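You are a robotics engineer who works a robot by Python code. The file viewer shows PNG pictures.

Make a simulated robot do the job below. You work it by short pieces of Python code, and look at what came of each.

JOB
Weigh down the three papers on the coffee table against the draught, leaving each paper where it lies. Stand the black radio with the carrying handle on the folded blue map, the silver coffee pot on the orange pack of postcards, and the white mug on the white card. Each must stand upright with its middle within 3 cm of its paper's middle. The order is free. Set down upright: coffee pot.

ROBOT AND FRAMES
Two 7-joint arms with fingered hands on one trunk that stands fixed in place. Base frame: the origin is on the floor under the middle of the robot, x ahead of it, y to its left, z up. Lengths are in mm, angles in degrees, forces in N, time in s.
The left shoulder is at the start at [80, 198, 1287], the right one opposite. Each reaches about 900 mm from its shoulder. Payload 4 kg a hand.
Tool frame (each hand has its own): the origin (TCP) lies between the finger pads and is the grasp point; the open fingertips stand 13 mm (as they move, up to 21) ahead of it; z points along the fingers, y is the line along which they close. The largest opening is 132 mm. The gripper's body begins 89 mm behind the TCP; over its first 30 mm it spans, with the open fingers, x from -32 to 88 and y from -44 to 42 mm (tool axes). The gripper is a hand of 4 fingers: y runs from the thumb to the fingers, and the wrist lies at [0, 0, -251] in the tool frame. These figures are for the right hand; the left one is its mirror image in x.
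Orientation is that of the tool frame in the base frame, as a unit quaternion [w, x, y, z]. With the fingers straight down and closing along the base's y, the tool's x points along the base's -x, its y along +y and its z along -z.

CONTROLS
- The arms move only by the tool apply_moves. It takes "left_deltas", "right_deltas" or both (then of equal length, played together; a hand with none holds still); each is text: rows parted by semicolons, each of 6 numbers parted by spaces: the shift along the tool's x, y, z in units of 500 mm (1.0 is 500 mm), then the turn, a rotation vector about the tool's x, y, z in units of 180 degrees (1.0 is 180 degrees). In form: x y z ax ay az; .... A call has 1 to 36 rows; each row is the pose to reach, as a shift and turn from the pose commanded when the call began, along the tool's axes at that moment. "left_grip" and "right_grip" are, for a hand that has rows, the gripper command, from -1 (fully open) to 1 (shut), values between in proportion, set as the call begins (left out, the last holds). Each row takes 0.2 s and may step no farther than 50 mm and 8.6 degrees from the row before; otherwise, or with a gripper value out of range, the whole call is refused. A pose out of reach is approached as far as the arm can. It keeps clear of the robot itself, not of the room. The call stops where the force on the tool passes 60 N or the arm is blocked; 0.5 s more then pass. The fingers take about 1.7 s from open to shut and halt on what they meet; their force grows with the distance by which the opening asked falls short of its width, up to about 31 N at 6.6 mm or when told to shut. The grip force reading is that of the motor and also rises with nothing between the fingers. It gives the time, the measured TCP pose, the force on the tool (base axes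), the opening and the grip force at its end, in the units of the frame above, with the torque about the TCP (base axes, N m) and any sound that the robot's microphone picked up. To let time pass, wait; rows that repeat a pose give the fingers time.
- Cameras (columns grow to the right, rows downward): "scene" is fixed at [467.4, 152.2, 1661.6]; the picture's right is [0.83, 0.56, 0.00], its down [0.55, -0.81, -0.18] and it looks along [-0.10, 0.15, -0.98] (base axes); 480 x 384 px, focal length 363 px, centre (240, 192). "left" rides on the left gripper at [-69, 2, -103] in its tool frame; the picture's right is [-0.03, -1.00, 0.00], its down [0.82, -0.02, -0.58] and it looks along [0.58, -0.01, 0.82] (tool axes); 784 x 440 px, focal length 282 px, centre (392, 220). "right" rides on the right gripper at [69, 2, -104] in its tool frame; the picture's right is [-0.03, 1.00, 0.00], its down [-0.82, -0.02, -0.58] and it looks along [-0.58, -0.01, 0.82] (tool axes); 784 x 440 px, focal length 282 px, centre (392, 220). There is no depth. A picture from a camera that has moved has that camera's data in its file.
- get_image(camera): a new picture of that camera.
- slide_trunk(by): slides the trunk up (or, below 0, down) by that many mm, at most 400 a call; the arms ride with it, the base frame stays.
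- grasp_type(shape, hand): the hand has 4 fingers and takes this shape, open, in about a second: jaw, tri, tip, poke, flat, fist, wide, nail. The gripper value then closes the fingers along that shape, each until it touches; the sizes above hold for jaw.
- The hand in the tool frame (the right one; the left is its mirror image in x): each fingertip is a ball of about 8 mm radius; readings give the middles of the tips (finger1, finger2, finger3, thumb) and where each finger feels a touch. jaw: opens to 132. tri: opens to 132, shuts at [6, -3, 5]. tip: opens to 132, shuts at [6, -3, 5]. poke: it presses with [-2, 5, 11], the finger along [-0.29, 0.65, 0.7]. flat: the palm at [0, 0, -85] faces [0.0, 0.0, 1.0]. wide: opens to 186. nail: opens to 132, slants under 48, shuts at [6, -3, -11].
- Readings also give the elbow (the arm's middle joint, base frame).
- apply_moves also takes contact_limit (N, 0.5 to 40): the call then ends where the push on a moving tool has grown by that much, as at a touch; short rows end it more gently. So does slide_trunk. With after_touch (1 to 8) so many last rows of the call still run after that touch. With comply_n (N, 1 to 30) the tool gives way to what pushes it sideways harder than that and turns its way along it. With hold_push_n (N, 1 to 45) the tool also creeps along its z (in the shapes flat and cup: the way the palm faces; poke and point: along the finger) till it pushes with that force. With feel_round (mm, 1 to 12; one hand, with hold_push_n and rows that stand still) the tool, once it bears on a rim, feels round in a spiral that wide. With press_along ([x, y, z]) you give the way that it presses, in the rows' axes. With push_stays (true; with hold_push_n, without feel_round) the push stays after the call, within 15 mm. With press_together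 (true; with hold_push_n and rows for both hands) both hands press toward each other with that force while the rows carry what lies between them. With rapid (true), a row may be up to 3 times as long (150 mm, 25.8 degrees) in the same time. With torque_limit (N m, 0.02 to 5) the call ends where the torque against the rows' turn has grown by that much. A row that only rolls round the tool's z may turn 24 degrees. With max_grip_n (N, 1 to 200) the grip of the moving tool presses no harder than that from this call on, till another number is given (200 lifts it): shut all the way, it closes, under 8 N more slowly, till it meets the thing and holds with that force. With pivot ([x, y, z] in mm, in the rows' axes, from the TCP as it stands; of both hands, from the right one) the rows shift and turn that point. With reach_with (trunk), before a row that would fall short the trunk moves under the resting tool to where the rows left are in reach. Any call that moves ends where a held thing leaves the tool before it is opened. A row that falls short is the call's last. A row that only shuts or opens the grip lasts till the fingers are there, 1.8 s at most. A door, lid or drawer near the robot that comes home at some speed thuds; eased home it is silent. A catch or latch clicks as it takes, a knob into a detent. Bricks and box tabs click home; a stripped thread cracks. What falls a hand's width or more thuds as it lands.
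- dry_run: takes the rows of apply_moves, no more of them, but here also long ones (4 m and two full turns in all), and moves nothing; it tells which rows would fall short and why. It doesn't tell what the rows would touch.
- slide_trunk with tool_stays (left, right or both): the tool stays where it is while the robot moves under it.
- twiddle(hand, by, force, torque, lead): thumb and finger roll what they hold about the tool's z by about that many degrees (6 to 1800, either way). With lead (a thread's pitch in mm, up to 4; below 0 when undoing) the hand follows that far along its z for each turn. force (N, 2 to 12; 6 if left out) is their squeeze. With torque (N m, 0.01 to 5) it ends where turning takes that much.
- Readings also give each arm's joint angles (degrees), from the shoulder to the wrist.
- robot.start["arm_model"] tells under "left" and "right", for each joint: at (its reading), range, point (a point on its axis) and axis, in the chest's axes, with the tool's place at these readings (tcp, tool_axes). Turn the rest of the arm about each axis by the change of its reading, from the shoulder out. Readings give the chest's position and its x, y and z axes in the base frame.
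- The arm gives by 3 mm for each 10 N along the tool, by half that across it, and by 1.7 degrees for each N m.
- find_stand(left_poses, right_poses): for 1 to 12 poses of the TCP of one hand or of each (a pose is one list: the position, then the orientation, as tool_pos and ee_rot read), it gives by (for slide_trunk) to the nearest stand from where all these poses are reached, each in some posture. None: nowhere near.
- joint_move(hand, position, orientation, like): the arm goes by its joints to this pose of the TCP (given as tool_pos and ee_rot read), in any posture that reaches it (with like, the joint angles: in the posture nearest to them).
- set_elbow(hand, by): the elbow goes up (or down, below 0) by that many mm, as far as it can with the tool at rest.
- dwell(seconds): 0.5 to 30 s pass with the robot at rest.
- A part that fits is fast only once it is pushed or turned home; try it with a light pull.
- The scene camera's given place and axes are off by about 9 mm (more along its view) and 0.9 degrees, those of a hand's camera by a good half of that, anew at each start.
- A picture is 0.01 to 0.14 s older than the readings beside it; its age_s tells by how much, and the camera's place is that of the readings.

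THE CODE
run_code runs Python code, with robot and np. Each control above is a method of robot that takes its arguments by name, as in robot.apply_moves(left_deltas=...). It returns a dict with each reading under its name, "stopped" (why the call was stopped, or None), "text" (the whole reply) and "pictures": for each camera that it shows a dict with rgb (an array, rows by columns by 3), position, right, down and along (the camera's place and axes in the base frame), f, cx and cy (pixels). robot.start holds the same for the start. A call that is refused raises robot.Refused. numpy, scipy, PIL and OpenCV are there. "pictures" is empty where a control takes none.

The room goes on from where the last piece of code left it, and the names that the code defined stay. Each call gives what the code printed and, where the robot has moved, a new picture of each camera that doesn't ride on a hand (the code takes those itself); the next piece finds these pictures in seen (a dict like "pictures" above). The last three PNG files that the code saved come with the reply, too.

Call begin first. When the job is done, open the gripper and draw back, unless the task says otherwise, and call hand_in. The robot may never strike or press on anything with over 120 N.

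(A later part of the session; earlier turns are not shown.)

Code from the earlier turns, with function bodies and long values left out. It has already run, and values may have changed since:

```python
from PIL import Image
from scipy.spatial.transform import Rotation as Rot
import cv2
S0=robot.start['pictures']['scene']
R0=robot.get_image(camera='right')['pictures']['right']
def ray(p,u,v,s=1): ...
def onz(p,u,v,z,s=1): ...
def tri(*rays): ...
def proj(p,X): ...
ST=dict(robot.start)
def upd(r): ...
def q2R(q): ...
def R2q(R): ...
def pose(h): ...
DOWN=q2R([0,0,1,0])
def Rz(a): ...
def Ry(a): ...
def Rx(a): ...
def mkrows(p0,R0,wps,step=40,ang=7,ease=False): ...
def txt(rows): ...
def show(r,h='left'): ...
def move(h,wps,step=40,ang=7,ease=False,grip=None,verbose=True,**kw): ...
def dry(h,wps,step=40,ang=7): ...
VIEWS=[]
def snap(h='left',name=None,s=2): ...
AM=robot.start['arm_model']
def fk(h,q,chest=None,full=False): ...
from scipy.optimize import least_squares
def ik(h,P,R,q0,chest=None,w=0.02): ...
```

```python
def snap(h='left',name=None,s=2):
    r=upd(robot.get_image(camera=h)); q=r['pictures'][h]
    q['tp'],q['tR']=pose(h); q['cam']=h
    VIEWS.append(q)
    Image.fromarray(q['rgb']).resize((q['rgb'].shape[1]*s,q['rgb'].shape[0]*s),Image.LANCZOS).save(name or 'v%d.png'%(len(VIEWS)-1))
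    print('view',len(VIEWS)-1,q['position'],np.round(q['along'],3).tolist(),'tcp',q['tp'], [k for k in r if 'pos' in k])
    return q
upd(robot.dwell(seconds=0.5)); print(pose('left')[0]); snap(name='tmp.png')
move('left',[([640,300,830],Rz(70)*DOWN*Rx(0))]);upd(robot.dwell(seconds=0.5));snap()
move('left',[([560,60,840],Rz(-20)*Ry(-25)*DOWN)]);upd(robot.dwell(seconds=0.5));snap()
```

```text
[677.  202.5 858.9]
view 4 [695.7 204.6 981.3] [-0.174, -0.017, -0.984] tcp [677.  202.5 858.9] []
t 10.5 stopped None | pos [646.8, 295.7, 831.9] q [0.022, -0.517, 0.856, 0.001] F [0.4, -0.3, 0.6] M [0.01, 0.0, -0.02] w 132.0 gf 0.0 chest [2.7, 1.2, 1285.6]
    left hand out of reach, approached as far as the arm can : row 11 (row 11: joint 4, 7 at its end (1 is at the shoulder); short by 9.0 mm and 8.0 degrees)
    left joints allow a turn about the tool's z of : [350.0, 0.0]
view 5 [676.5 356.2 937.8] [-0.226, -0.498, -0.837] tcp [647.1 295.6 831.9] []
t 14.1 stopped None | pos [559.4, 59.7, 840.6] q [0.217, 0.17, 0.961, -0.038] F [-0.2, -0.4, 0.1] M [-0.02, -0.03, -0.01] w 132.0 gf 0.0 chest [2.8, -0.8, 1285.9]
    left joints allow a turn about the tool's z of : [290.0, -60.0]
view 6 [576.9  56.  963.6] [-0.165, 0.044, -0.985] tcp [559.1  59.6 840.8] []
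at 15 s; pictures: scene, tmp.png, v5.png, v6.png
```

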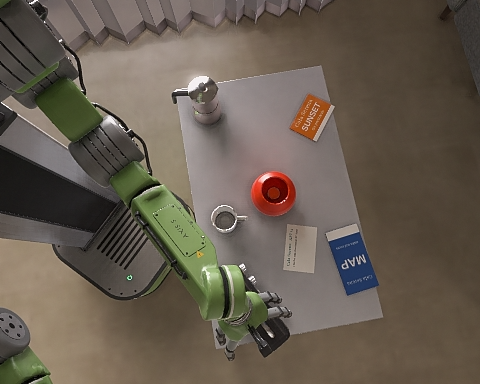

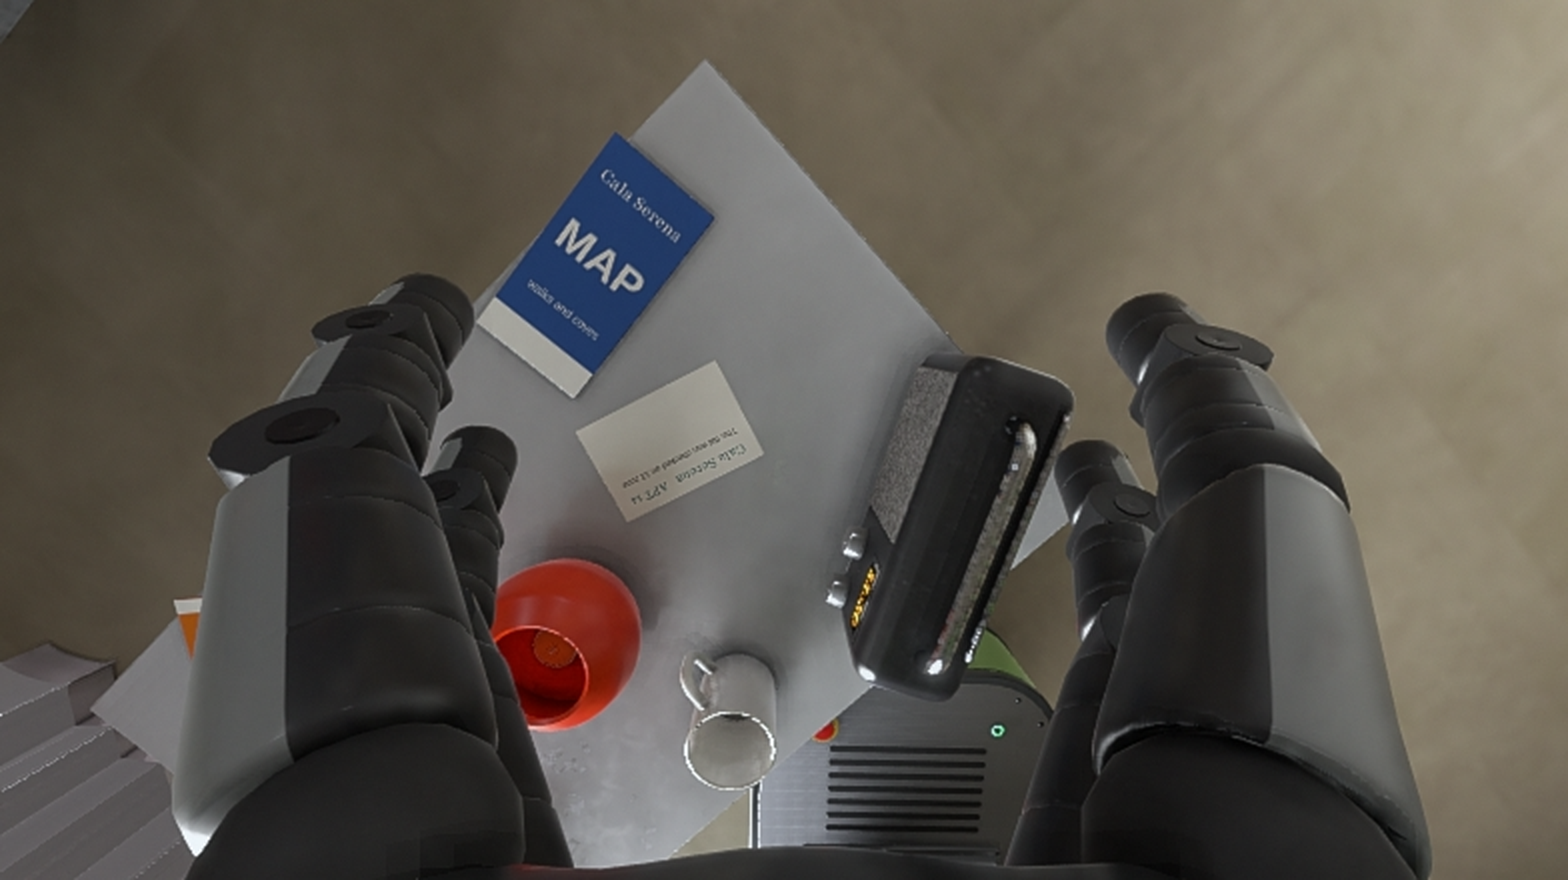

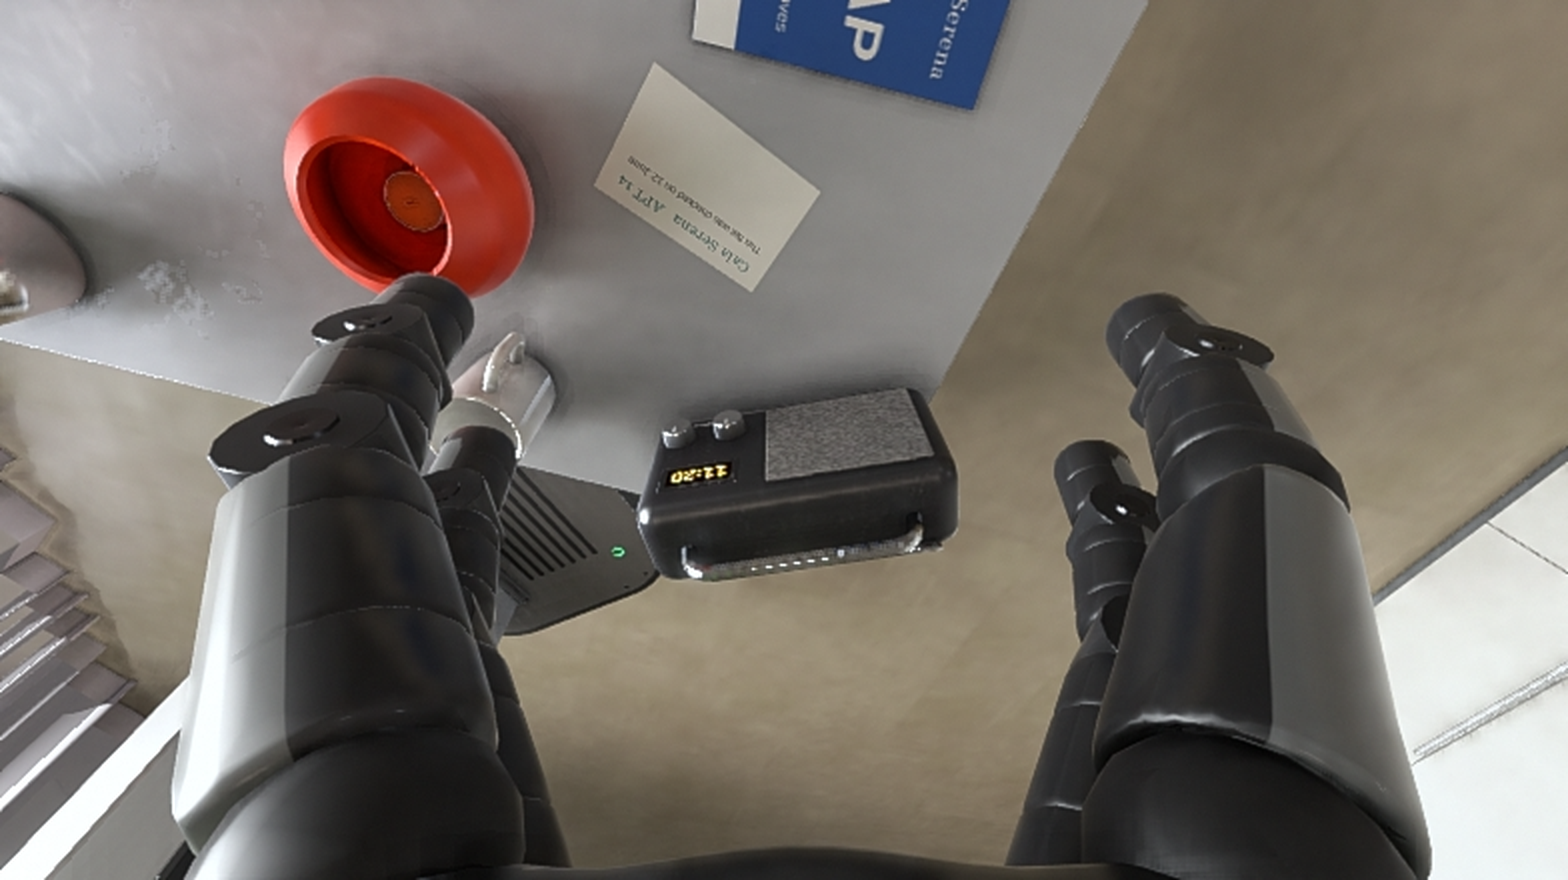

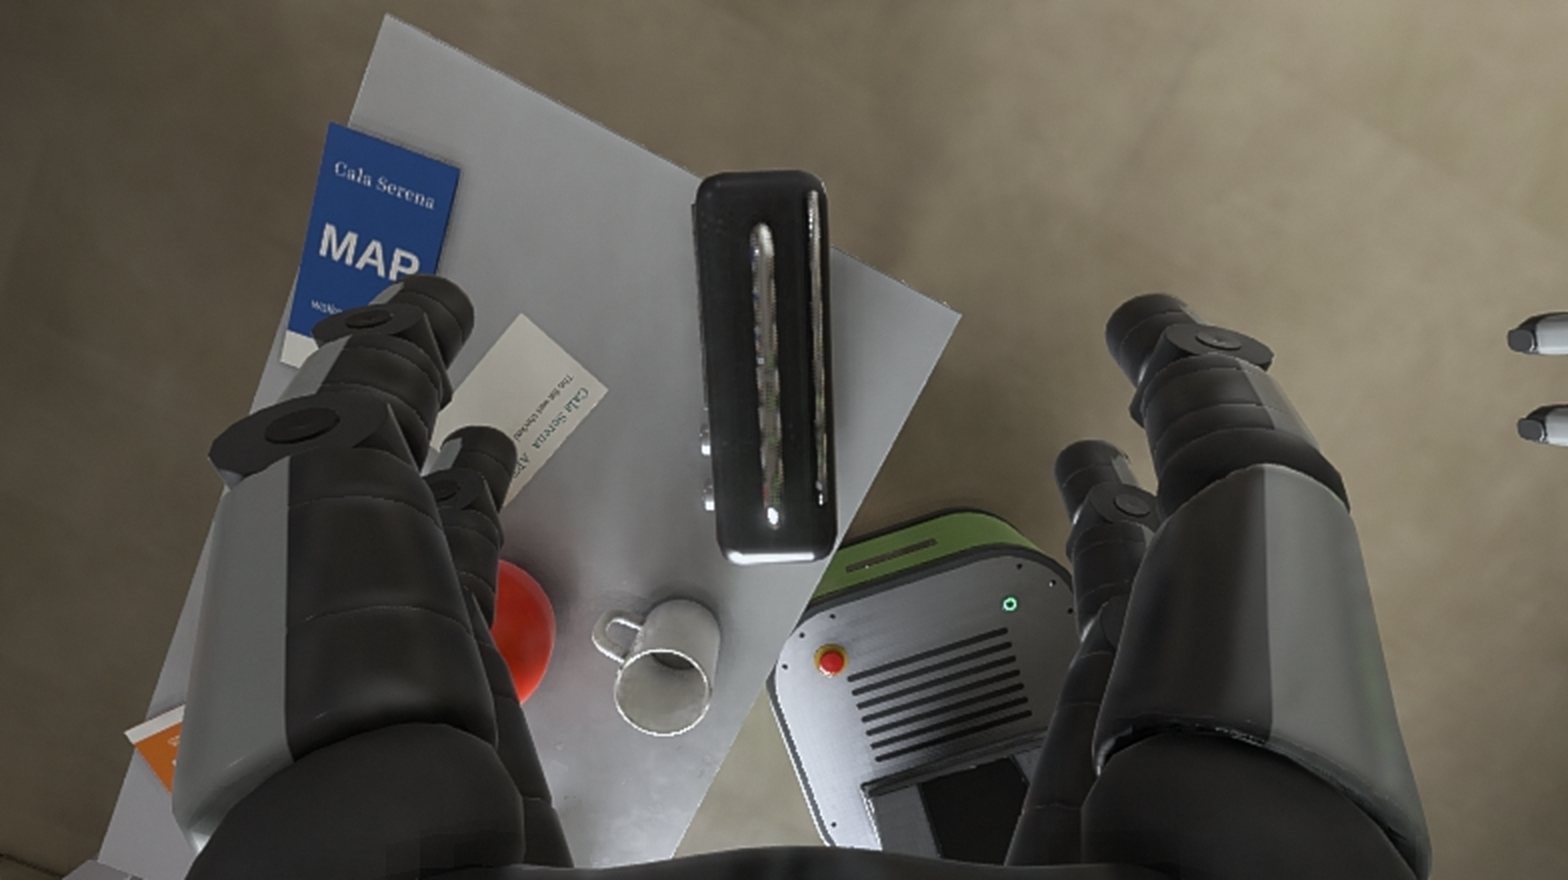

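```python
OBS={0:dict(P1=(117,139),P2=(329,119)),
1:dict(T2=(427,191),T3=(1416,306),P1=(540,287),P2=(664,404),P3=(742,324),P4=(617,200),M1=(1086,283),M2=(1075,405),M3=(1301,403),M4=(1319,282),C1=(1045,426),C2=(997,520)),
2:dict(T3=(996,148),T2=(113,541),M1=(690,298),M2=(752,403),M3=(949,286),M4=(891,179),C1=(738,435),C2=(752,540),C3=(909,520),C4=(898,416)),
4:dict(T3=(705,60),T2=(91,709),M2=(574,398),M3=(714,216),M4=(616,133),C1=(576,432),C2=(628,521),C3=(764,454),C4=(715,361),P4=(174,600)),
5:dict(M2=(693,39),M3=(973,109),C1=(654,62),C2=(594,185),C3=(752,292),C4=(821,191)),
6:dict(T3=(387,13),T4=(962,315),M4=(331,122),M3=(460,167),M1=(280,362),C4=(522,313),C3=(608,390),P4=(125,732)),
'S':dict(T2=(963,196),T3=(1148,952),T4=(650,1046),P1=(925,282),P4=(1004,319),P3=(947,425),P2=(869,386),C1=(952,681),C2=(861,672),C3=(849,809),C4=(942,820),M1=(1070,671),M2=(976,697),M3=(1043,886),M4=(1137,855))}
def corr(p,c):
    B=np.array([p['right'],p['down'],p['along']],float).T
    U,_,Vt=np.linalg.svd(B);B=U@Vt
    B2=B@Rot.from_rotvec(np.radians(c[3:6])).as_matrix()
    q=dict(p); q.update(position=np.array(p['position'])+B@c[:3],right=B2[:,0],down=B2[:,1],along=B2[:,2])
    if len(c)>6: q['f']=p['f']*(1+c[6]/100); q['k1']=c[7]
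    return q
def proj(p,X):
    d=np.asarray(X,float)-np.array(p['position']); z=d@np.array(p['along'])
    x=(d@np.array(p['right']))/z;y=(d@np.array(p['down']))/z
    k=1+p.get('k1',0)*(x*x+y*y)
    return np.stack([p['cx']+p['f']*x*k,p['cy']+p['f']*y*k],-1)
def BA(dist):
    names=sorted({n for o in OBS.values() for n in o})
    X0=np.array([onz(S0,*OBS['S'][n],450,3) for n in names])
    def f(x,pr=False):
        cl,cs=x[:8],x[8:16];X=x[16:].reshape(-1,3);res=[]
        for k,o in OBS.items():
            p=corr(S0,cs) if k=='S' else corr(VIEWS[k],cl); s=3 if k=='S' else 2
            for n,uv in o.items():
                e=proj(p,X[names.index(n)])-(np.array(uv)+0.5)/s; res+=list(e/0.5)
                if pr and np.linalg.norm(e)>1: print(k,n,e)
        res+=list(cl[:3]/3)+list(cl[3:6]/0.4)+list(cs[:3]/7)+list(cs[3:6]/0.7)
        w=(1 if dist else 1000)
        res+=[cl[6]/1*w,cl[7]/0.05*w,cs[6]/1*w,cs[7]/0.05*w]
        return np.array(res)
    s=least_squares(f,np.r_[np.zeros(16),X0.ravel()])
    print('cost',s.cost,len(s.fun));f(s.x,True)
    print(np.round(s.x[:8],3).tolist(),np.round(s.x[8:16],3).tolist())
    X=dict(zip(names,s.x[16:].reshape(-1,3)))
    for n in names: print(n,X[n])
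    return s.x[:8],s.x[8:16],X
CL,CS,PT=BA(False)
CL2,CS2,PT2=BA(True)
```

```text
cost 33.378356446294475 142
2 T3 [-1.3 -0. ]
[-2.306, 0.167, 5.878, 0.021, 0.005, 0.05, 0.0, 0.0] [-2.313, -1.467, 1.897, 0.771, -0.421, -0.446, 0.0, 0.0]
C1 [602.1 395.8 442.8]
C2 [513.7 348.  442.1]
C3 [585.7 216.1 446.1]
C4 [673.6 263.5 444.7]
M1 [702.8 481.4 446.9]
M2 [634.6 395.  444.8]
M3 [800.2 264.9 446.5]
M4 [866.7 350.3 447. ]
P1 [317.9 785.6 444.5]
P2 [333.9 636.5 444.1]
P3 [438.  647.3 444.3]
P4 [422.2 797.9 445. ]
T2 [294.8 911.4 435.9]
T3 [928.5 273.  443.3]
T4 [ 546.2 -106.4  443.4]
cost 30.37428343746225 142
2 T3 [-1.2  0. ]
[-2.071, -1.57, 1.227, -0.096, 0.013, 0.091, 1.308, 0.0] [-2.58, -1.444, 0.901, 0.741, -0.407, -0.409, 0.154, 0.004]
C1 [602.5 395.6 440.2]
C2 [514.  347.8 439.4]
C3 [586.  215.7 443.8]
C4 [673.9 263.  442.2]
M1 [703.4 481.1 444.1]
M2 [635.  394.8 442.2]
M3 [800.8 264.4 443.7]
M4 [867.3 349.9 444.2]
P1 [318.3 785.6 442.3]
P2 [334.3 636.5 442. ]
P3 [438.4 647.2 441.9]
P4 [422.6 798.2 441.8]
T2 [295.1 912.  432.3]
T3 [929.  272.5 440.4]
T4 [ 546.3 -107.   440.6]
at 15 s; pictures: none, as the robot has not moved
```

```python
def V(i): return corr(VIEWS[i],CL)
def ray(p,u,v,s=1):
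    u=(u+0.5)/s; v=(v+0.5)/s
    d=np.array(p['along'])+(u-p['cx'])/p['f']*np.array(p['right'])+(v-p['cy'])/p['f']*np.array(p['down'])
    return np.array(p['position'],float),d/np.linalg.norm(d)
def crop(p,box,name,s=2,zoom=3,polys=[],gamma=1.0):
    # box in s-scale coords
    x0,y0,x1,y1=[int(round(b/s)) for b in box]
    k=s*zoom
    im=p['rgb'][y0:y1,x0:x1]
    im=(255*(im/255.)**gamma).astype(np.uint8)
    im=cv2.resize(im,None,fx=k,fy=k,interpolation=cv2.INTER_CUBIC)
    for P in polys:
        uv=(proj(p,np.array(P))-[x0,y0])*k-0.5
        if len(uv)==1: cv2.circle(im,tuple(np.round(uv[0]).astype(int).tolist()),3,(0,255,0),-1)
        else: cv2.polylines(im,[np.round(uv).astype(np.int32)],False,(0,255,0),1,cv2.LINE_AA)
    if name: Image.fromarray(im).save(name)
    return im
print(tri(ray(V(4),1026,430,2),ray(V(5),915,540,2),ray(V(6),763,232,2)))
print(tri(ray(V(4),934,666,2),ray(V(5),694,572,2),ray(V(6),773,517,2)))
print('grille',tri(ray(V(4),919,367,2),ray(V(5),906,389,2)),tri(ray(V(4),954,374,2),ray(V(5),932,453,2)),tri(ray(V(4),893,543,2),ray(V(5),766,480,2)),tri(ray(V(4),868,502,2),ray(V(5),765,410,2)))
print('mug',tri(ray(V(0),962,143,2),ray(V(1),944,768,2),ray(V(2),795,811,2),ray(V(4),730,750,2),ray(V(6),663,692,2)))
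crop(V(4),(800,330,1100,720),'a.png',gamma=0.6);crop(V(5),(610,360,990,610),'b.png',gamma=0.6);crop(V(6),(660,150,880,580),'c.png',gamma=0.6,zoom=2)
```

```text
(array([638.9,  45.7, 622.3]), [3.2, 2.0, 1.6])
(array([477.4,  94.6, 625.7]), [1.3, 1.4, 0.3])
grille (array([674.5,  80.4, 475.1]), [0.4, 0.4]) (array([673.9,  82. , 580.4]), [0.3, 0.3]) (array([549.3, 117.2, 580.6]), [0.0, 0.0]) (array([548.5, 118.3, 472.5]), [0.3, 0.3])
mug (array([338.9, 238.7, 535.5]), [1.5, 1.5, 0.5, 0.2, 0.3])
at 15 s; pictures: a.png, b.png, c.png
```

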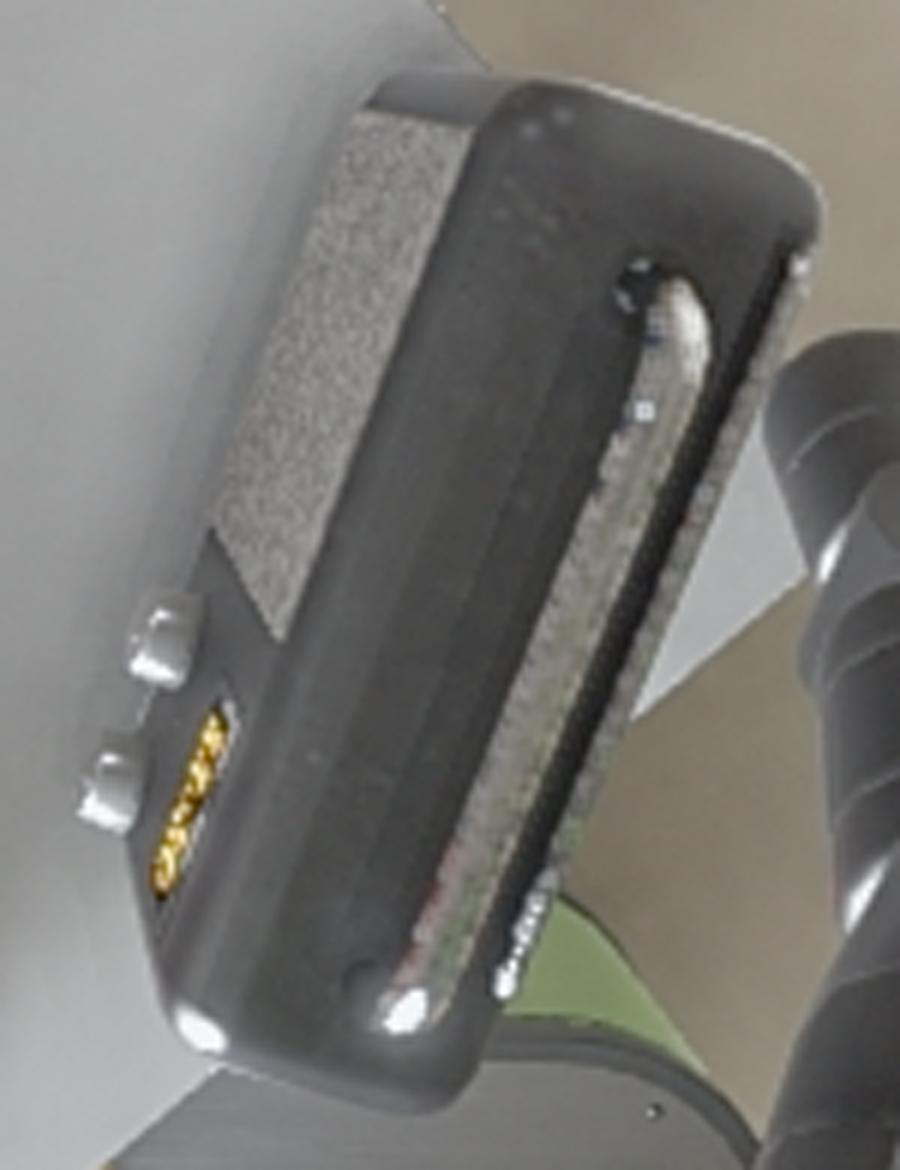

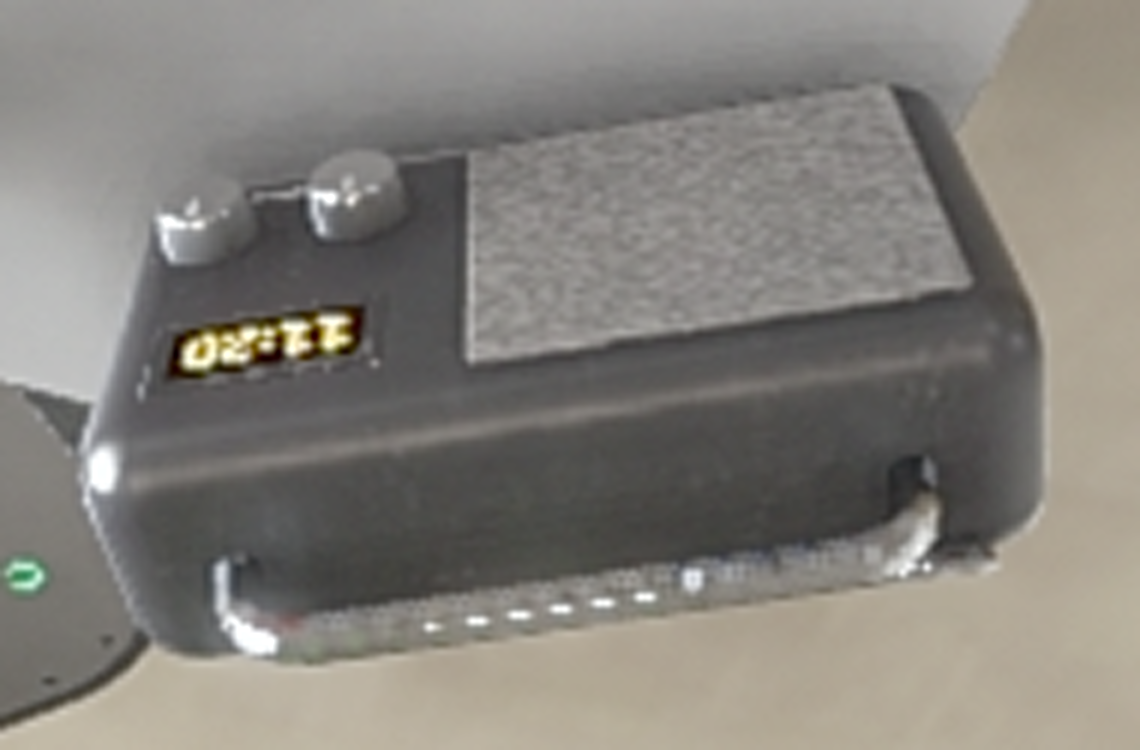

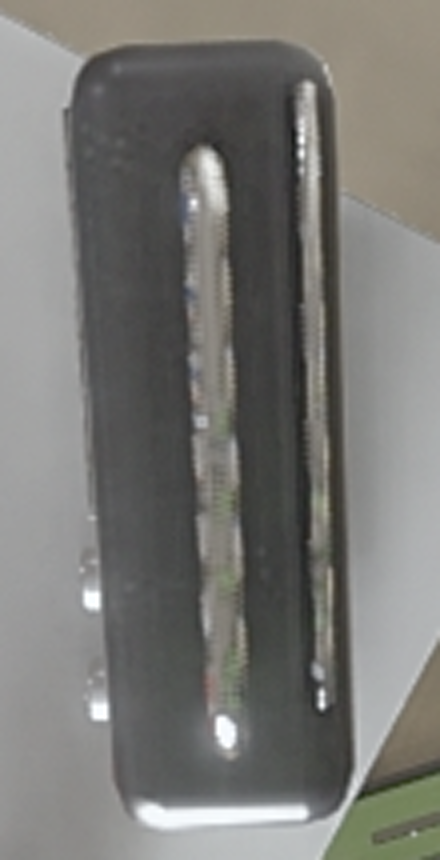

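```python
ZT=442
def box(c,a,L,W,z0,z1):
    e=np.array([np.cos(np.radians(a)),np.sin(np.radians(a)),0]);n=np.array([-e[1],e[0],0]);c=np.array([c[0],c[1],0.])
    cs=[c+e*L/2*i+n*W/2*j for i,j in((1,1),(1,-1),(-1,-1),(-1,1),(1,1))]
    P=[[x+[0,0,z] for x in cs] for z in(z0,z1)]
    P+=[[x+[0,0,z0],x+[0,0,z1]] for x in cs[:4]]
    return P
def circ(c,r,z): 
    t=np.linspace(0,2*np.pi,40);return np.c_[c[0]+r*np.cos(t),c[1]+r*np.sin(t),z+0*t]
RC=np.array([560,72.]);RA=-16.3
e=np.array([np.cos(np.radians(RA)),np.sin(np.radians(RA))])
B=box(RC,RA,240,76,ZT,605)+[[np.r_[RC-85*e,627],np.r_[RC+85*e,627]]]
ims=[crop(V(4),(790,300,1110,740),None,gamma=0.6,polys=B,zoom=2),crop(V(5),(600,240,1000,680),None,gamma=0.6,polys=B,zoom=2),crop(V(6),(660,150,880,590),None,gamma=0.6,zoom=2,polys=B)]
Image.fromarray(np.hstack(ims)).save('a.png')
MC=(339,238.5)
M=[circ(MC,38,535.5),circ(MC,36,ZT)]
ims=[crop(V(0),(830,0,1070,240),None,polys=M),crop(V(1),(820,600,1060,840),None,polys=M),crop(V(6),(540,540,780,780),None,polys=M)]
Image.fromarray(np.hstack(ims)).save('b.png')
q0=ST['left_joint angles'];print(q0)
for a in(-40,-30,-20):
  for t in (0,15,25,35):
    out=[]
    for cz in(800,900,1000,1100):
        R=Rz(a)*Ry(-t)*DOWN
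        q,ep,er=ik('left',np.array([748,370,575.]),R,q0,[3,0,cz])
        out.append((cz,round(ep),round(er,1)))
    print(a,t,out)
```

```text
[-14.9, -25.1, 76.1, 48.2, 28.0, -87.7, 110.4]
-40 0 [(800, 19, np.float64(5.3)), (900, 21, np.float64(5.7)), (1000, 31, np.float64(7.8)), (1100, 50, np.float64(11.3))]
-40 15 [(800, 3, np.float64(0.8)), (900, 5, np.float64(1.4)), (1000, 16, np.float64(3.8)), (1100, 37, np.float64(7.7))]
-40 25 [(800, 0, np.float64(0.0)), (900, 0, np.float64(0.0)), (1000, 8, np.float64(2.0)), (1100, 31, np.float64(6.3))]
-40 35 [(800, 0, np.float64(0.0)), (900, 0, np.float64(0.0)), (1000, 4, np.float64(0.9)), (1100, 28, np.float64(5.6))]
-30 0 [(800, 19, np.float64(5.3)), (900, 21, np.float64(5.7)), (1000, 31, np.float64(7.8)), (1100, 50, np.float64(11.3))]
-30 15 [(800, 0, np.float64(0.0)), (900, 1, np.float64(0.3)), (1000, 11, np.float64(2.8)), (1100, 33, np.float64(6.7))]
-30 25 [(800, 0, np.float64(0.0)), (900, 0, np.float64(0.0)), (1000, 1, np.float64(0.2)), (1100, 23, np.float64(4.6))]
-30 35 [(800, 0, np.float64(0.0)), (900, 0, np.float64(0.0)), (1000, 0, np.float64(0.0)), (1100, 18, np.float64(3.3))]
-20 0 [(800, 19, np.float64(5.3)), (900, 21, np.float64(5.7)), (1000, 31, np.float64(7.8)), (1100, 50, np.float64(11.3))]
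-20 15 [(800, 0, np.float64(0.0)), (900, 0, np.float64(0.0)), (1000, 8, np.float64(1.8)), (1100, 29, np.float64(5.9))]
-20 25 [(800, 0, np.float64(0.0)), (900, 0, np.float64(0.0)), (1000, 0, np.float64(0.0)), (1100, 17, np.float64(3.1))]
-20 35 [(800, 0, np.float64(0.0)), (900, 0, np.float64(0.0)), (1000, 0, np.float64(0.0)), (1100, 8, np.float64(1.3))]
at 15 s; pictures: a.png
```

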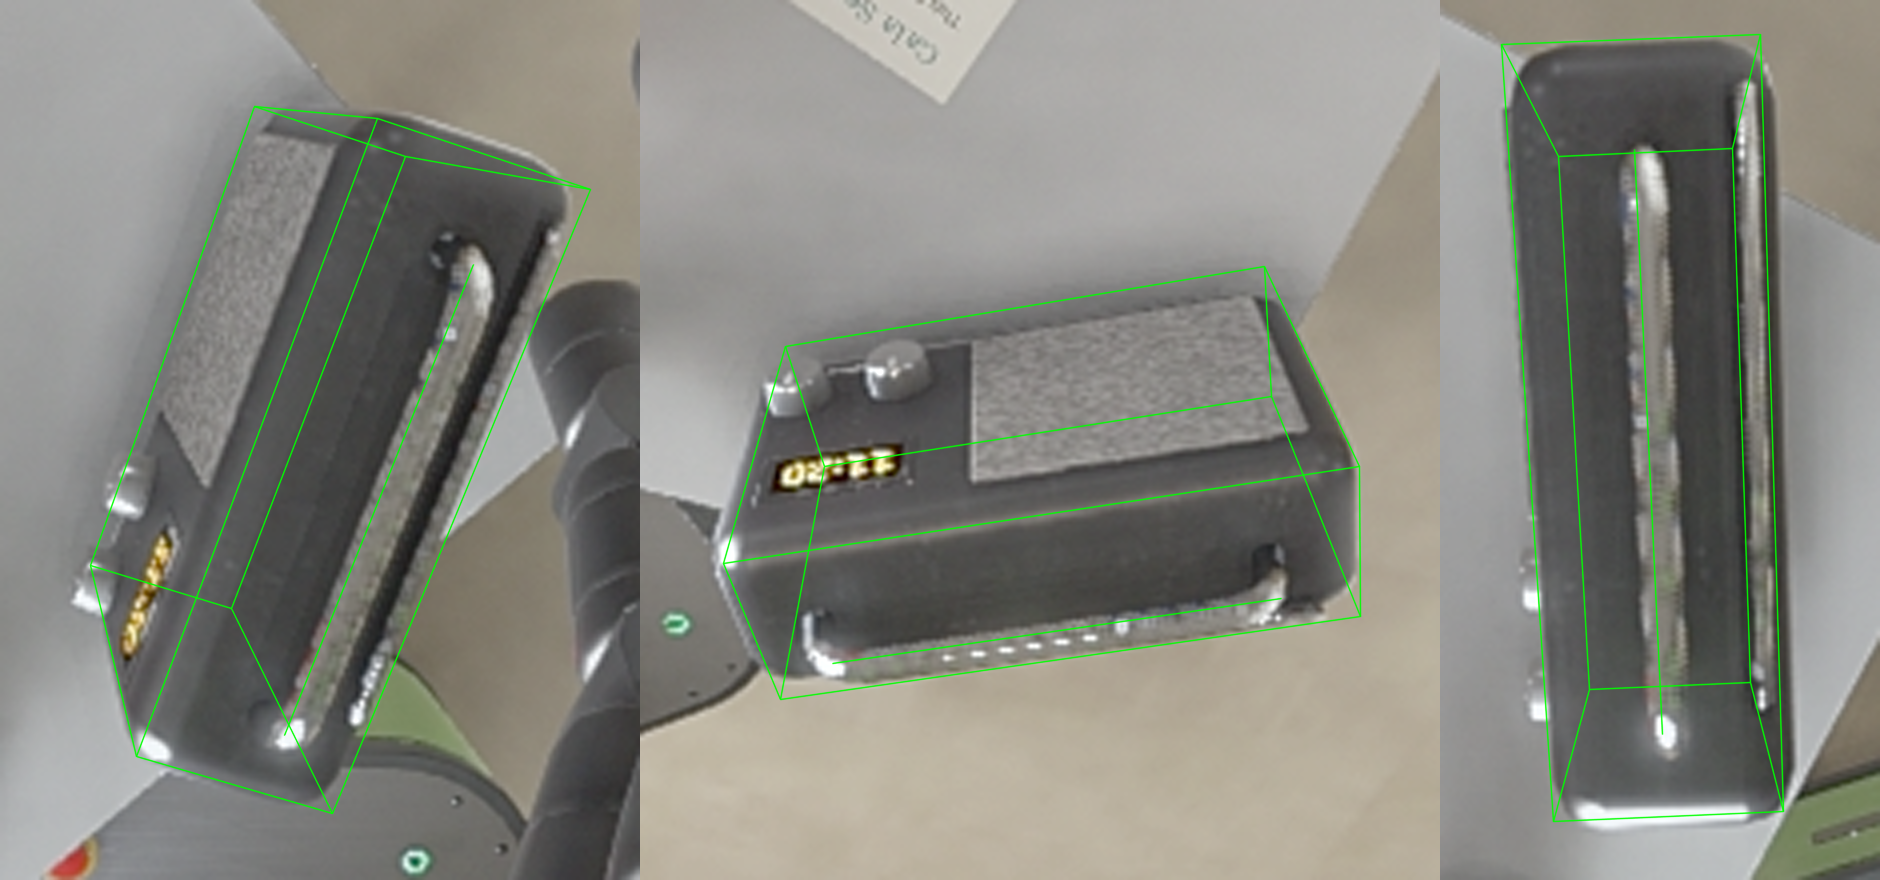

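```python
Image.open('b.png').resize((1620,540)).save('b2.png')
RC=np.array([559.5,70.3])
print('vase rim',tri(ray(V(1),920,593,2),ray(V(2),642,669,2),ray(corr(S0,CS),826,569,3)))
print('room', onz(R0,715,850,0,2),onz(R0,492,680,0,2),onz(V(5),1380,597,0,2),onz(V(5),1560,455,0,2))
print('curtain',onz(V(1),258,84,0,2),onz(V(1),268,358,0,2),onz(S0,218,155,0,3))
for name,P,a in(('pick',[*RC,580],RA),('lift',[*RC,660],RA),('mid',[660,230,660],-25),('above',[747,369,640],-33),('place',[747,369,584],-33)):
    for cz in(850,920,1000,1100):
        R=Rz(a)*Ry(-25)*DOWN
        q,ep,er=ik('left',np.array(P,float),R,q0,[3,0,cz])
        pts=fk('left',q,[3,0,cz],True)[2]
        print(name,cz,round(ep),round(er,1),q,pts[2],pts[3],pts[4],pts[5])
print(robot.find_stand(left_poses=[[747,369,584]+R2q(Rz(-33)*Ry(-25)*DOWN),[747,369,640]+R2q(Rz(-33)*Ry(-25)*DOWN)])['text'])
```

```text
vase rim (array([420.8, 396.9, 559.2]), [1.2, 1.4, 1.0])
room [2906.5 -619.2    0. ] [ 1758.1 -1101.3     0. ] [ 1540.8 -1302.4     0. ] [1848.3 -975.4    0. ]
curtain [  67.4 1428.2    0. ] [-238.1 1131.3    0. ] [-802.9  528.5    0. ]
pick 850 0 0.0 [ -14.5  -20.9   93.    50.    41.6 -119.9  129.4] [ 23.5 212.7 693.3] [188.9 169.8 676.1] [287.5 144.2 697.5] [457.6 100.  807.9]
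pick 920 0 0.0 [ -14.5  -26.5   90.4   47.8   33.8 -104.9  121.4] [  8.9 216.5 769.9] [170.3 174.6 728.4] [271.  148.4 731.1] [457.6 100.  807.9]
pick 1000 0 0.0 [-14.5 -26.1  79.7  48.5  28.2 -92.1 115.7] [  9.9 216.2 849.4] [161.5 176.9 778.7] [261.2 151.  764.1] [457.6 100.1 807.9]
pick 1100 0 0.0 [-14.6 -20.9  65.7  44.   21.9 -75.3 109.2] [ 23.5 212.7 943.3] [162.9 176.5 849.7] [256.8 152.1 811.8] [457.6 100.1 807.9]
lift 850 0 0.0 [ -14.5   -9.3   93.    50.1   54.8 -140.   142.6] [ 55.3 204.4 684.5] [220.7 161.5 702.1] [312.9 137.6 743.9] [457.6 100.  887.9]
lift 920 0 0.0 [ -14.5  -19.7   93.    50.3   43.  -122.4  130.8] [ 26.8 211.8 762.1] [192.5 168.9 748.5] [290.5 143.4 772.8] [457.6 100.  887.9]
lift 1000 0 0.0 [ -14.5  -26.5   90.4   47.8   33.8 -104.9  121.4] [  8.9 216.5 849.9] [170.3 174.6 808.4] [271.  148.4 811.1] [457.6 100.  887.9]
lift 1100 0 0.0 [-14.5 -25.5  77.   48.   26.9 -88.9 114.3] [ 11.5 215.8 948.6] [160.6 177.2 872.4] [259.6 151.4 853.2] [457.6 100.1 887.9]
mid 850 0 0.0 [   9.1   18.    82.4   21.5   58.  -125.3  105.1] [132.8 205.8 690.6] [289.4 230.9 756.7] [390.  247.  777.9] [563.7 274.8 887.9]
mid 920 0 0.0 [   9.1   10.1   78.    28.    52.7 -116.6   98.7] [110.7 202.3 755. ] [277.6 229.  785.7] [379.8 245.3 796.4] [563.7 274.8 887.9]
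mid 1000 0 0.0 [   9.1    5.3   70.5   32.3   47.  -105.5   91.1] [ 96.8 200.1 833.1] [266.4 227.2 826.9] [369.1 243.6 823.2] [563.7 274.8 887.9]
mid 1100 0 0.0 [  9.1   5.1  58.2  33.   40.8 -90.2  81.6] [ 96.2 200.  933. ] [260.3 226.3 889.8] [360.1 242.2 864.8] [563.7 274.8 887.9]
above 850 0 0.0 [  21.7   63.6   26.8   16.6   56.7 -112.1   75.3] [221.1 253.1 775.7] [376.9 315.1 812.8] [473.5 353.4 807.1] [657.8 426.8 867.8]
above 920 0 0.0 [  21.7   58.2   24.4   18.2   52.8 -103.9   69.1] [213.9 250.3 831.8] [373.  313.6 845.9] [468.5 351.4 828.9] [657.8 426.8 867.8]
above 1000 0 0.0 [ 21.7  58.6  13.8  18.8  48.1 -92.   60.6] [214.6 250.6 913. ] [373.5 313.8 896.9] [465.1 350.1 863.1] [657.8 426.8 867.9]
above 1100 9 1.9 [ 21.5  68.9 -11.9  18.8  42.4 -71.4  47.1] [ 227.   255.  1039.9] [376.4 313.9 978.7] [456.4 345.3 920. ] [643.6 419.  869.3]
place 850 0 0.0 [  21.7   58.9   25.3   18.    53.6 -105.7   70.4] [215.  250.7 763.6] [373.6 313.8 782.6] [469.4 351.8 768. ] [657.8 426.8 811.8]
place 920 0 0.0 [ 21.7  57.5  18.2  18.8  49.5 -96.   63.4] [213.  249.9 830.2] [372.5 313.4 823.7] [465.6 350.3 795.5] [657.8 426.8 811.9]
place 1000 1 0.2 [ 21.7  71.4  -9.9  18.7  44.3 -78.7  51.3] [229.2 256.4 946.9] [382.5 317.3 898.7] [466.3 350.5 846.8] [656.4 426.  811.9]
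place 1100 22 4.5 [ 21.2  64.  -12.   18.8  40.4 -62.6  42.4] [ 222.1  252.1 1026.8] [366.2 308.  951.8] [441.2 336.9 885.8] [624.  407.7 817.8]
by: None
at 15 s; pictures: scene, b2.png
```

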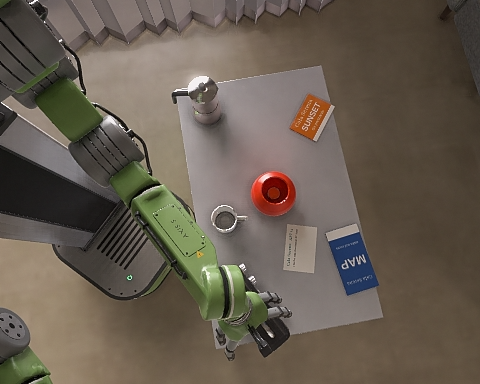

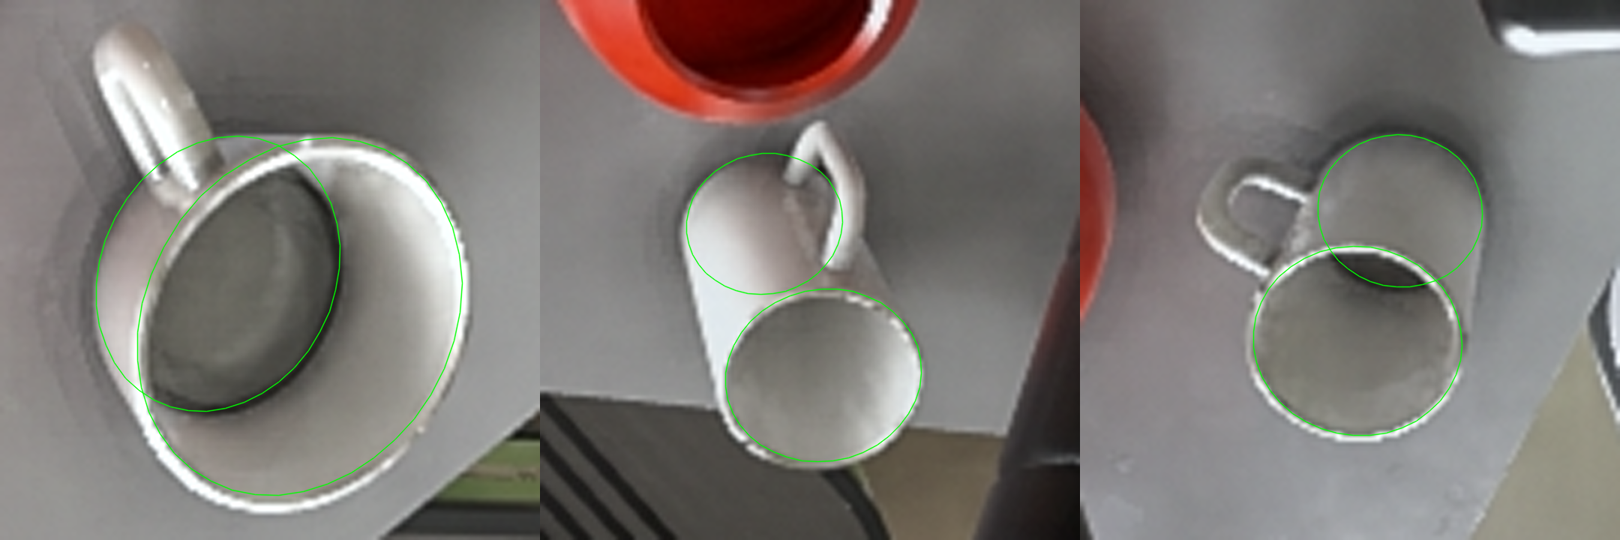

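```python
for a in(-35,-25,-15,0,15):
    out=[]
    for t in (15,25,35,45,60):
        r=robot.find_stand(left_poses=[[747,369,584]+R2q(Rz(a)*Ry(-t)*DOWN)])
        out.append((t,r.get('by')))
    print(a,out)
print(r['text'])
```

```text
-35 [(15, None), (25, None), (35, -500.0), (45, -500.0), (60, -500.0)]
-25 [(15, None), (25, -400.0), (35, -500.0), (45, -500.0), (60, -500.0)]
-15 [(15, None), (25, -400.0), (35, -500.0), (45, -500.0), (60, -500.0)]
0 [(15, None), (25, -400.0), (35, -500.0), (45, -500.0), (60, -400.0)]
15 [(15, None), (25, -400.0), (35, -500.0), (45, -500.0), (60, -400.0)]
by: -400.0
at 15 s; pictures: scene
```

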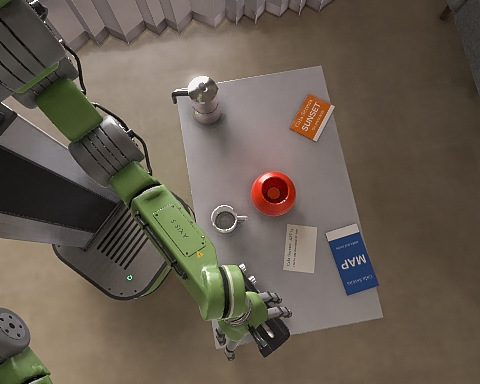

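```python
Rr=Rz(50)*Ry(-55)*DOWN
dry('right',[([520,-340,850],Rz(10)*Ry(-25)*DOWN),([560,-330,1060],Rr)])
```

```text
right hand would fall short: row 8, 9, 10, 11, 12 (row 8: joint 5 at its end (1 is at the shoulder); short by 7.0 mm and 2.0 degrees; another posture of the arm reaches the last pose; with reach_with the robot looks for a place from which the rows are in reach)
right fingertips at the last pose, as now bent (base frame): [[498.0, -288.0, 1044.0], [511.0, -272.0, 1074.0], [624.0, -367.0, 1074.0], [611.0, -383.0, 1044.0]]
at 15 s; pictures: scene
```

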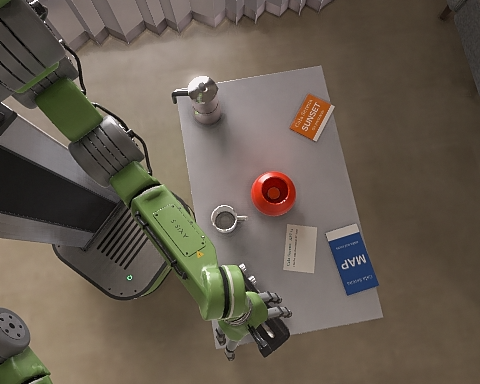

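```python
for P,az,t in(([620,-350,1040],25,50),([640,-330,1040],30,45),([600,-400,1040],15,50)):
    print(P,az,t);dry('right',[([560,-340,850],Rz(0)*Ry(-25)*DOWN),(P,Rz(az)*Ry(-t)*DOWN)])
```

```text
[620, -350, 1040] 25 50
right hand would fall short: row 8, 9, 10 (row 8: joint 5 at its end (1 is at the shoulder); short by 18.0 mm and 3.0 degrees; another posture of the arm reaches the last pose; with reach_with the robot looks for a place from which the rows are in reach)
right fingertips at the last pose, as now bent (base frame): [[580.0, -287.0, 1025.0], [601.0, -277.0, 1053.0], [663.0, -411.0, 1053.0], [643.0, -421.0, 1025.0]]
[640, -330, 1040] 30 45
right hand would fall short: row 9, 10 (row 9: joint 5 at its end (1 is at the shoulder); short by 18.0 mm and 3.0 degrees; another posture of the arm reaches the last pose; with reach_with the robot looks for a place from which the rows are in reach)
right fingertips at the last pose, as now bent (base frame): [[593.0, -271.0, 1026.0], [615.0, -258.0, 1052.0], [689.0, -386.0, 1052.0], [667.0, -399.0, 1026.0]]
[600, -400, 1040] 15 50
right hand would fall short: row 8, 9, 10 (row 8: joint 5 at its end (1 is at the shoulder); short by 7.0 mm and 1.0 degrees; another posture of the arm reaches the last pose; with reach_with the robot looks for a place from which the rows are in reach)
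right fingertips at the last pose, as now bent (base frame): [[572.0, -331.0, 1025.0], [594.0, -325.0, 1053.0], [632.0, -468.0, 1053.0], [610.0, -474.0, 1025.0]]
at 15 s; pictures: scene
```

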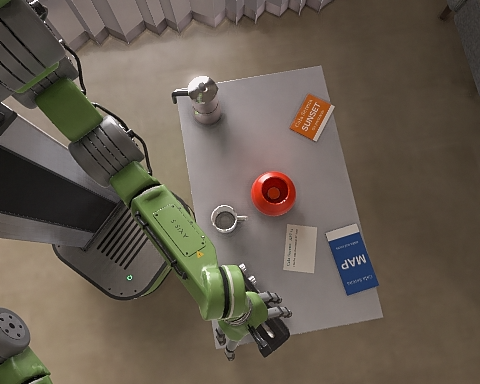

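```python
Pr=np.array([560,-340,1070.])
for s in([-20,0,60,40,30,-90,90],[20,0,60,40,30,-90,0],[20,0,60,40,-30,90,0],[20,0,60,40,120,120,30]):
    print(ik('right',Pr,Rr,s))
move('right',[([560,-400,880],Ry(-20)*DOWN)])
print(ST['right_joint angles'])
```

```text
(array([  40.9,   11. ,   45.8,   70.1,  117.9, -143.8,  -91.9]), np.float64(0.012231096065135028), np.float64(0.006175674399412163))
(array([  40.9,    3.5,   63.2,   54.7,  112.2, -138.4, -101. ]), np.float64(0.007518145432052806), np.float64(0.00382661337852046))
(array([  41.6,   -5.9,   93. ,   18.9, -162. ,  121.8,  -28.9]), np.float64(5.3254068008371975), np.float64(4.1512144908804025))
(array([ 37.7,  21.6,  29.5,  84.1, 162. , 162. , -35.5]), np.float64(0.9575549747535612), np.float64(8.753183051982193))
t 16.7 stopped None | pos [561.0, -401.4, 883.1] q [0.176, -0.001, 0.984, 0.0] F [1.3, 0.9, 0.6] M [0.01, -0.01, -0.02] w 131.8 gf 0.0 chest [3.1, -1.0, 1285.9]
    right joints allow a turn about the tool's z of : [150.0, -190.0]
[27.3, 13.9, 17.3, 89.1, 144.1, 127.4, 20.6]
at 17 s; pictures: scene
```

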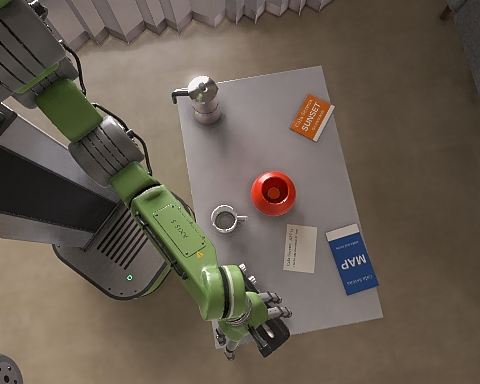

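```python
try:
    r=upd(robot.joint_move(hand='right',position=Pr.tolist(),orientation=R2q(Rr),like=[40.9,3.5,63.2,54.7,112.2,-138.4,-101.]));show(r,'right');print(ST['right_joint angles'],ST['right_elbow'])
except robot.Refused as ex: print('refused',ex)
snap('right')
```

```text
t 23.7 stopped None | pos [558.8, -340.6, 1069.4] q [0.419, -0.376, 0.803, 0.194] F [-0.6, -0.2, 0.2] M [-0.01, 0.01, 0.01] w 131.9 gf 0.1 chest [2.3, -1.3, 1308.4]
[40.9, 10.4, 42.5, 71.9, 115.5, -141.5, -96.0] [221.4, -320.3, 1069.5]
view 7 [ 480.1 -433.6 1070.8] [0.653, 0.757, 0.003] tcp [ 558.8 -340.6 1069.4] []
at 24 s; pictures: scene, v7.png
```

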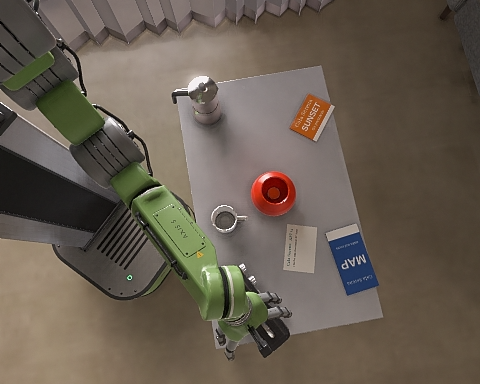

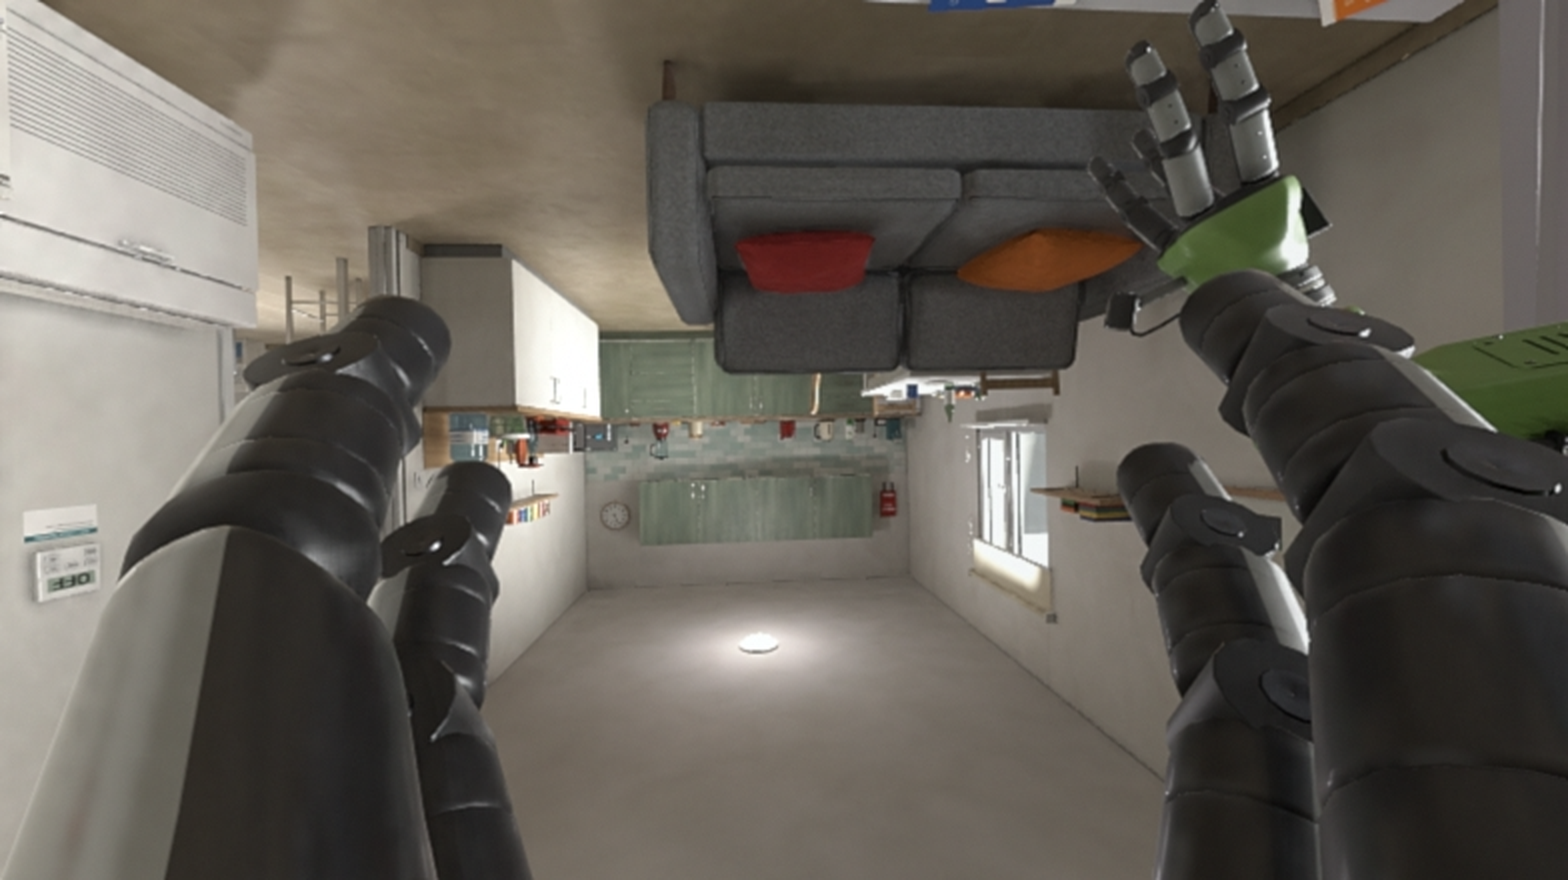

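```python
print(pose('left')[0])
TILT=27
move('left',[([660,260,860],Rz(-28)*Ry(-TILT)*DOWN)])
r=upd(robot.slide_trunk(by=-250,tool_stays='left'));show(r);print(ST['left_joint angles'],ST['left_elbow'],ST['right_tool_pos'],ST['right_elbow'])
move('left',[([740,365,850],Rz(-32)*Ry(-TILT)*DOWN)]);print(ST['left_joint angles'],ST['left_elbow'])
```

```text
[559.2  59.2 840.7]
t 25.4 stopped None | pos [662.4, 261.1, 859.8] q [0.226, 0.235, 0.944, -0.057] F [-0.3, -1.0, -0.8] M [-0.01, -0.02, 0.01] w 132.0 gf 0.1 chest [2.4, -0.9, 1308.4]
    left joints allow a turn about the tool's z of : [250.0, -100.0]
t 33.3 stopped None | pos [662.6, 260.0, 861.8] q [0.227, 0.234, 0.944, -0.056] F [-0.4, 0.3, -0.5] M [0.01, 0.02, 0.0] w 132.0 gf 0.1 chest [2.5, 0.9, 1154.1]
    right hand out of reach, approached as far as the arm can : row 1
[13.7, 10.7, 65.9, 39.5, 56.8, -116.7, 92.3] [276.1, 246.4, 985.2] [560.5, -339.4, 899.0] [216.9, -318.3, 902.3]
t 34.7 stopped None | pos [738.7, 364.2, 851.2] q [0.223, 0.268, 0.935, -0.068] F [0.8, -0.1, 0.5] M [0.01, -0.01, 0.02] w 132.0 gf 0.0 chest [2.6, 1.1, 1154.1]
    left joints allow a turn about the tool's z of : [250.0, -110.0]
[22.3, 49.6, 31.2, 20.2, 54.0, -102.5, 68.8] [357.8, 308.8, 1054.3]
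at 35 s; pictures: scene
```

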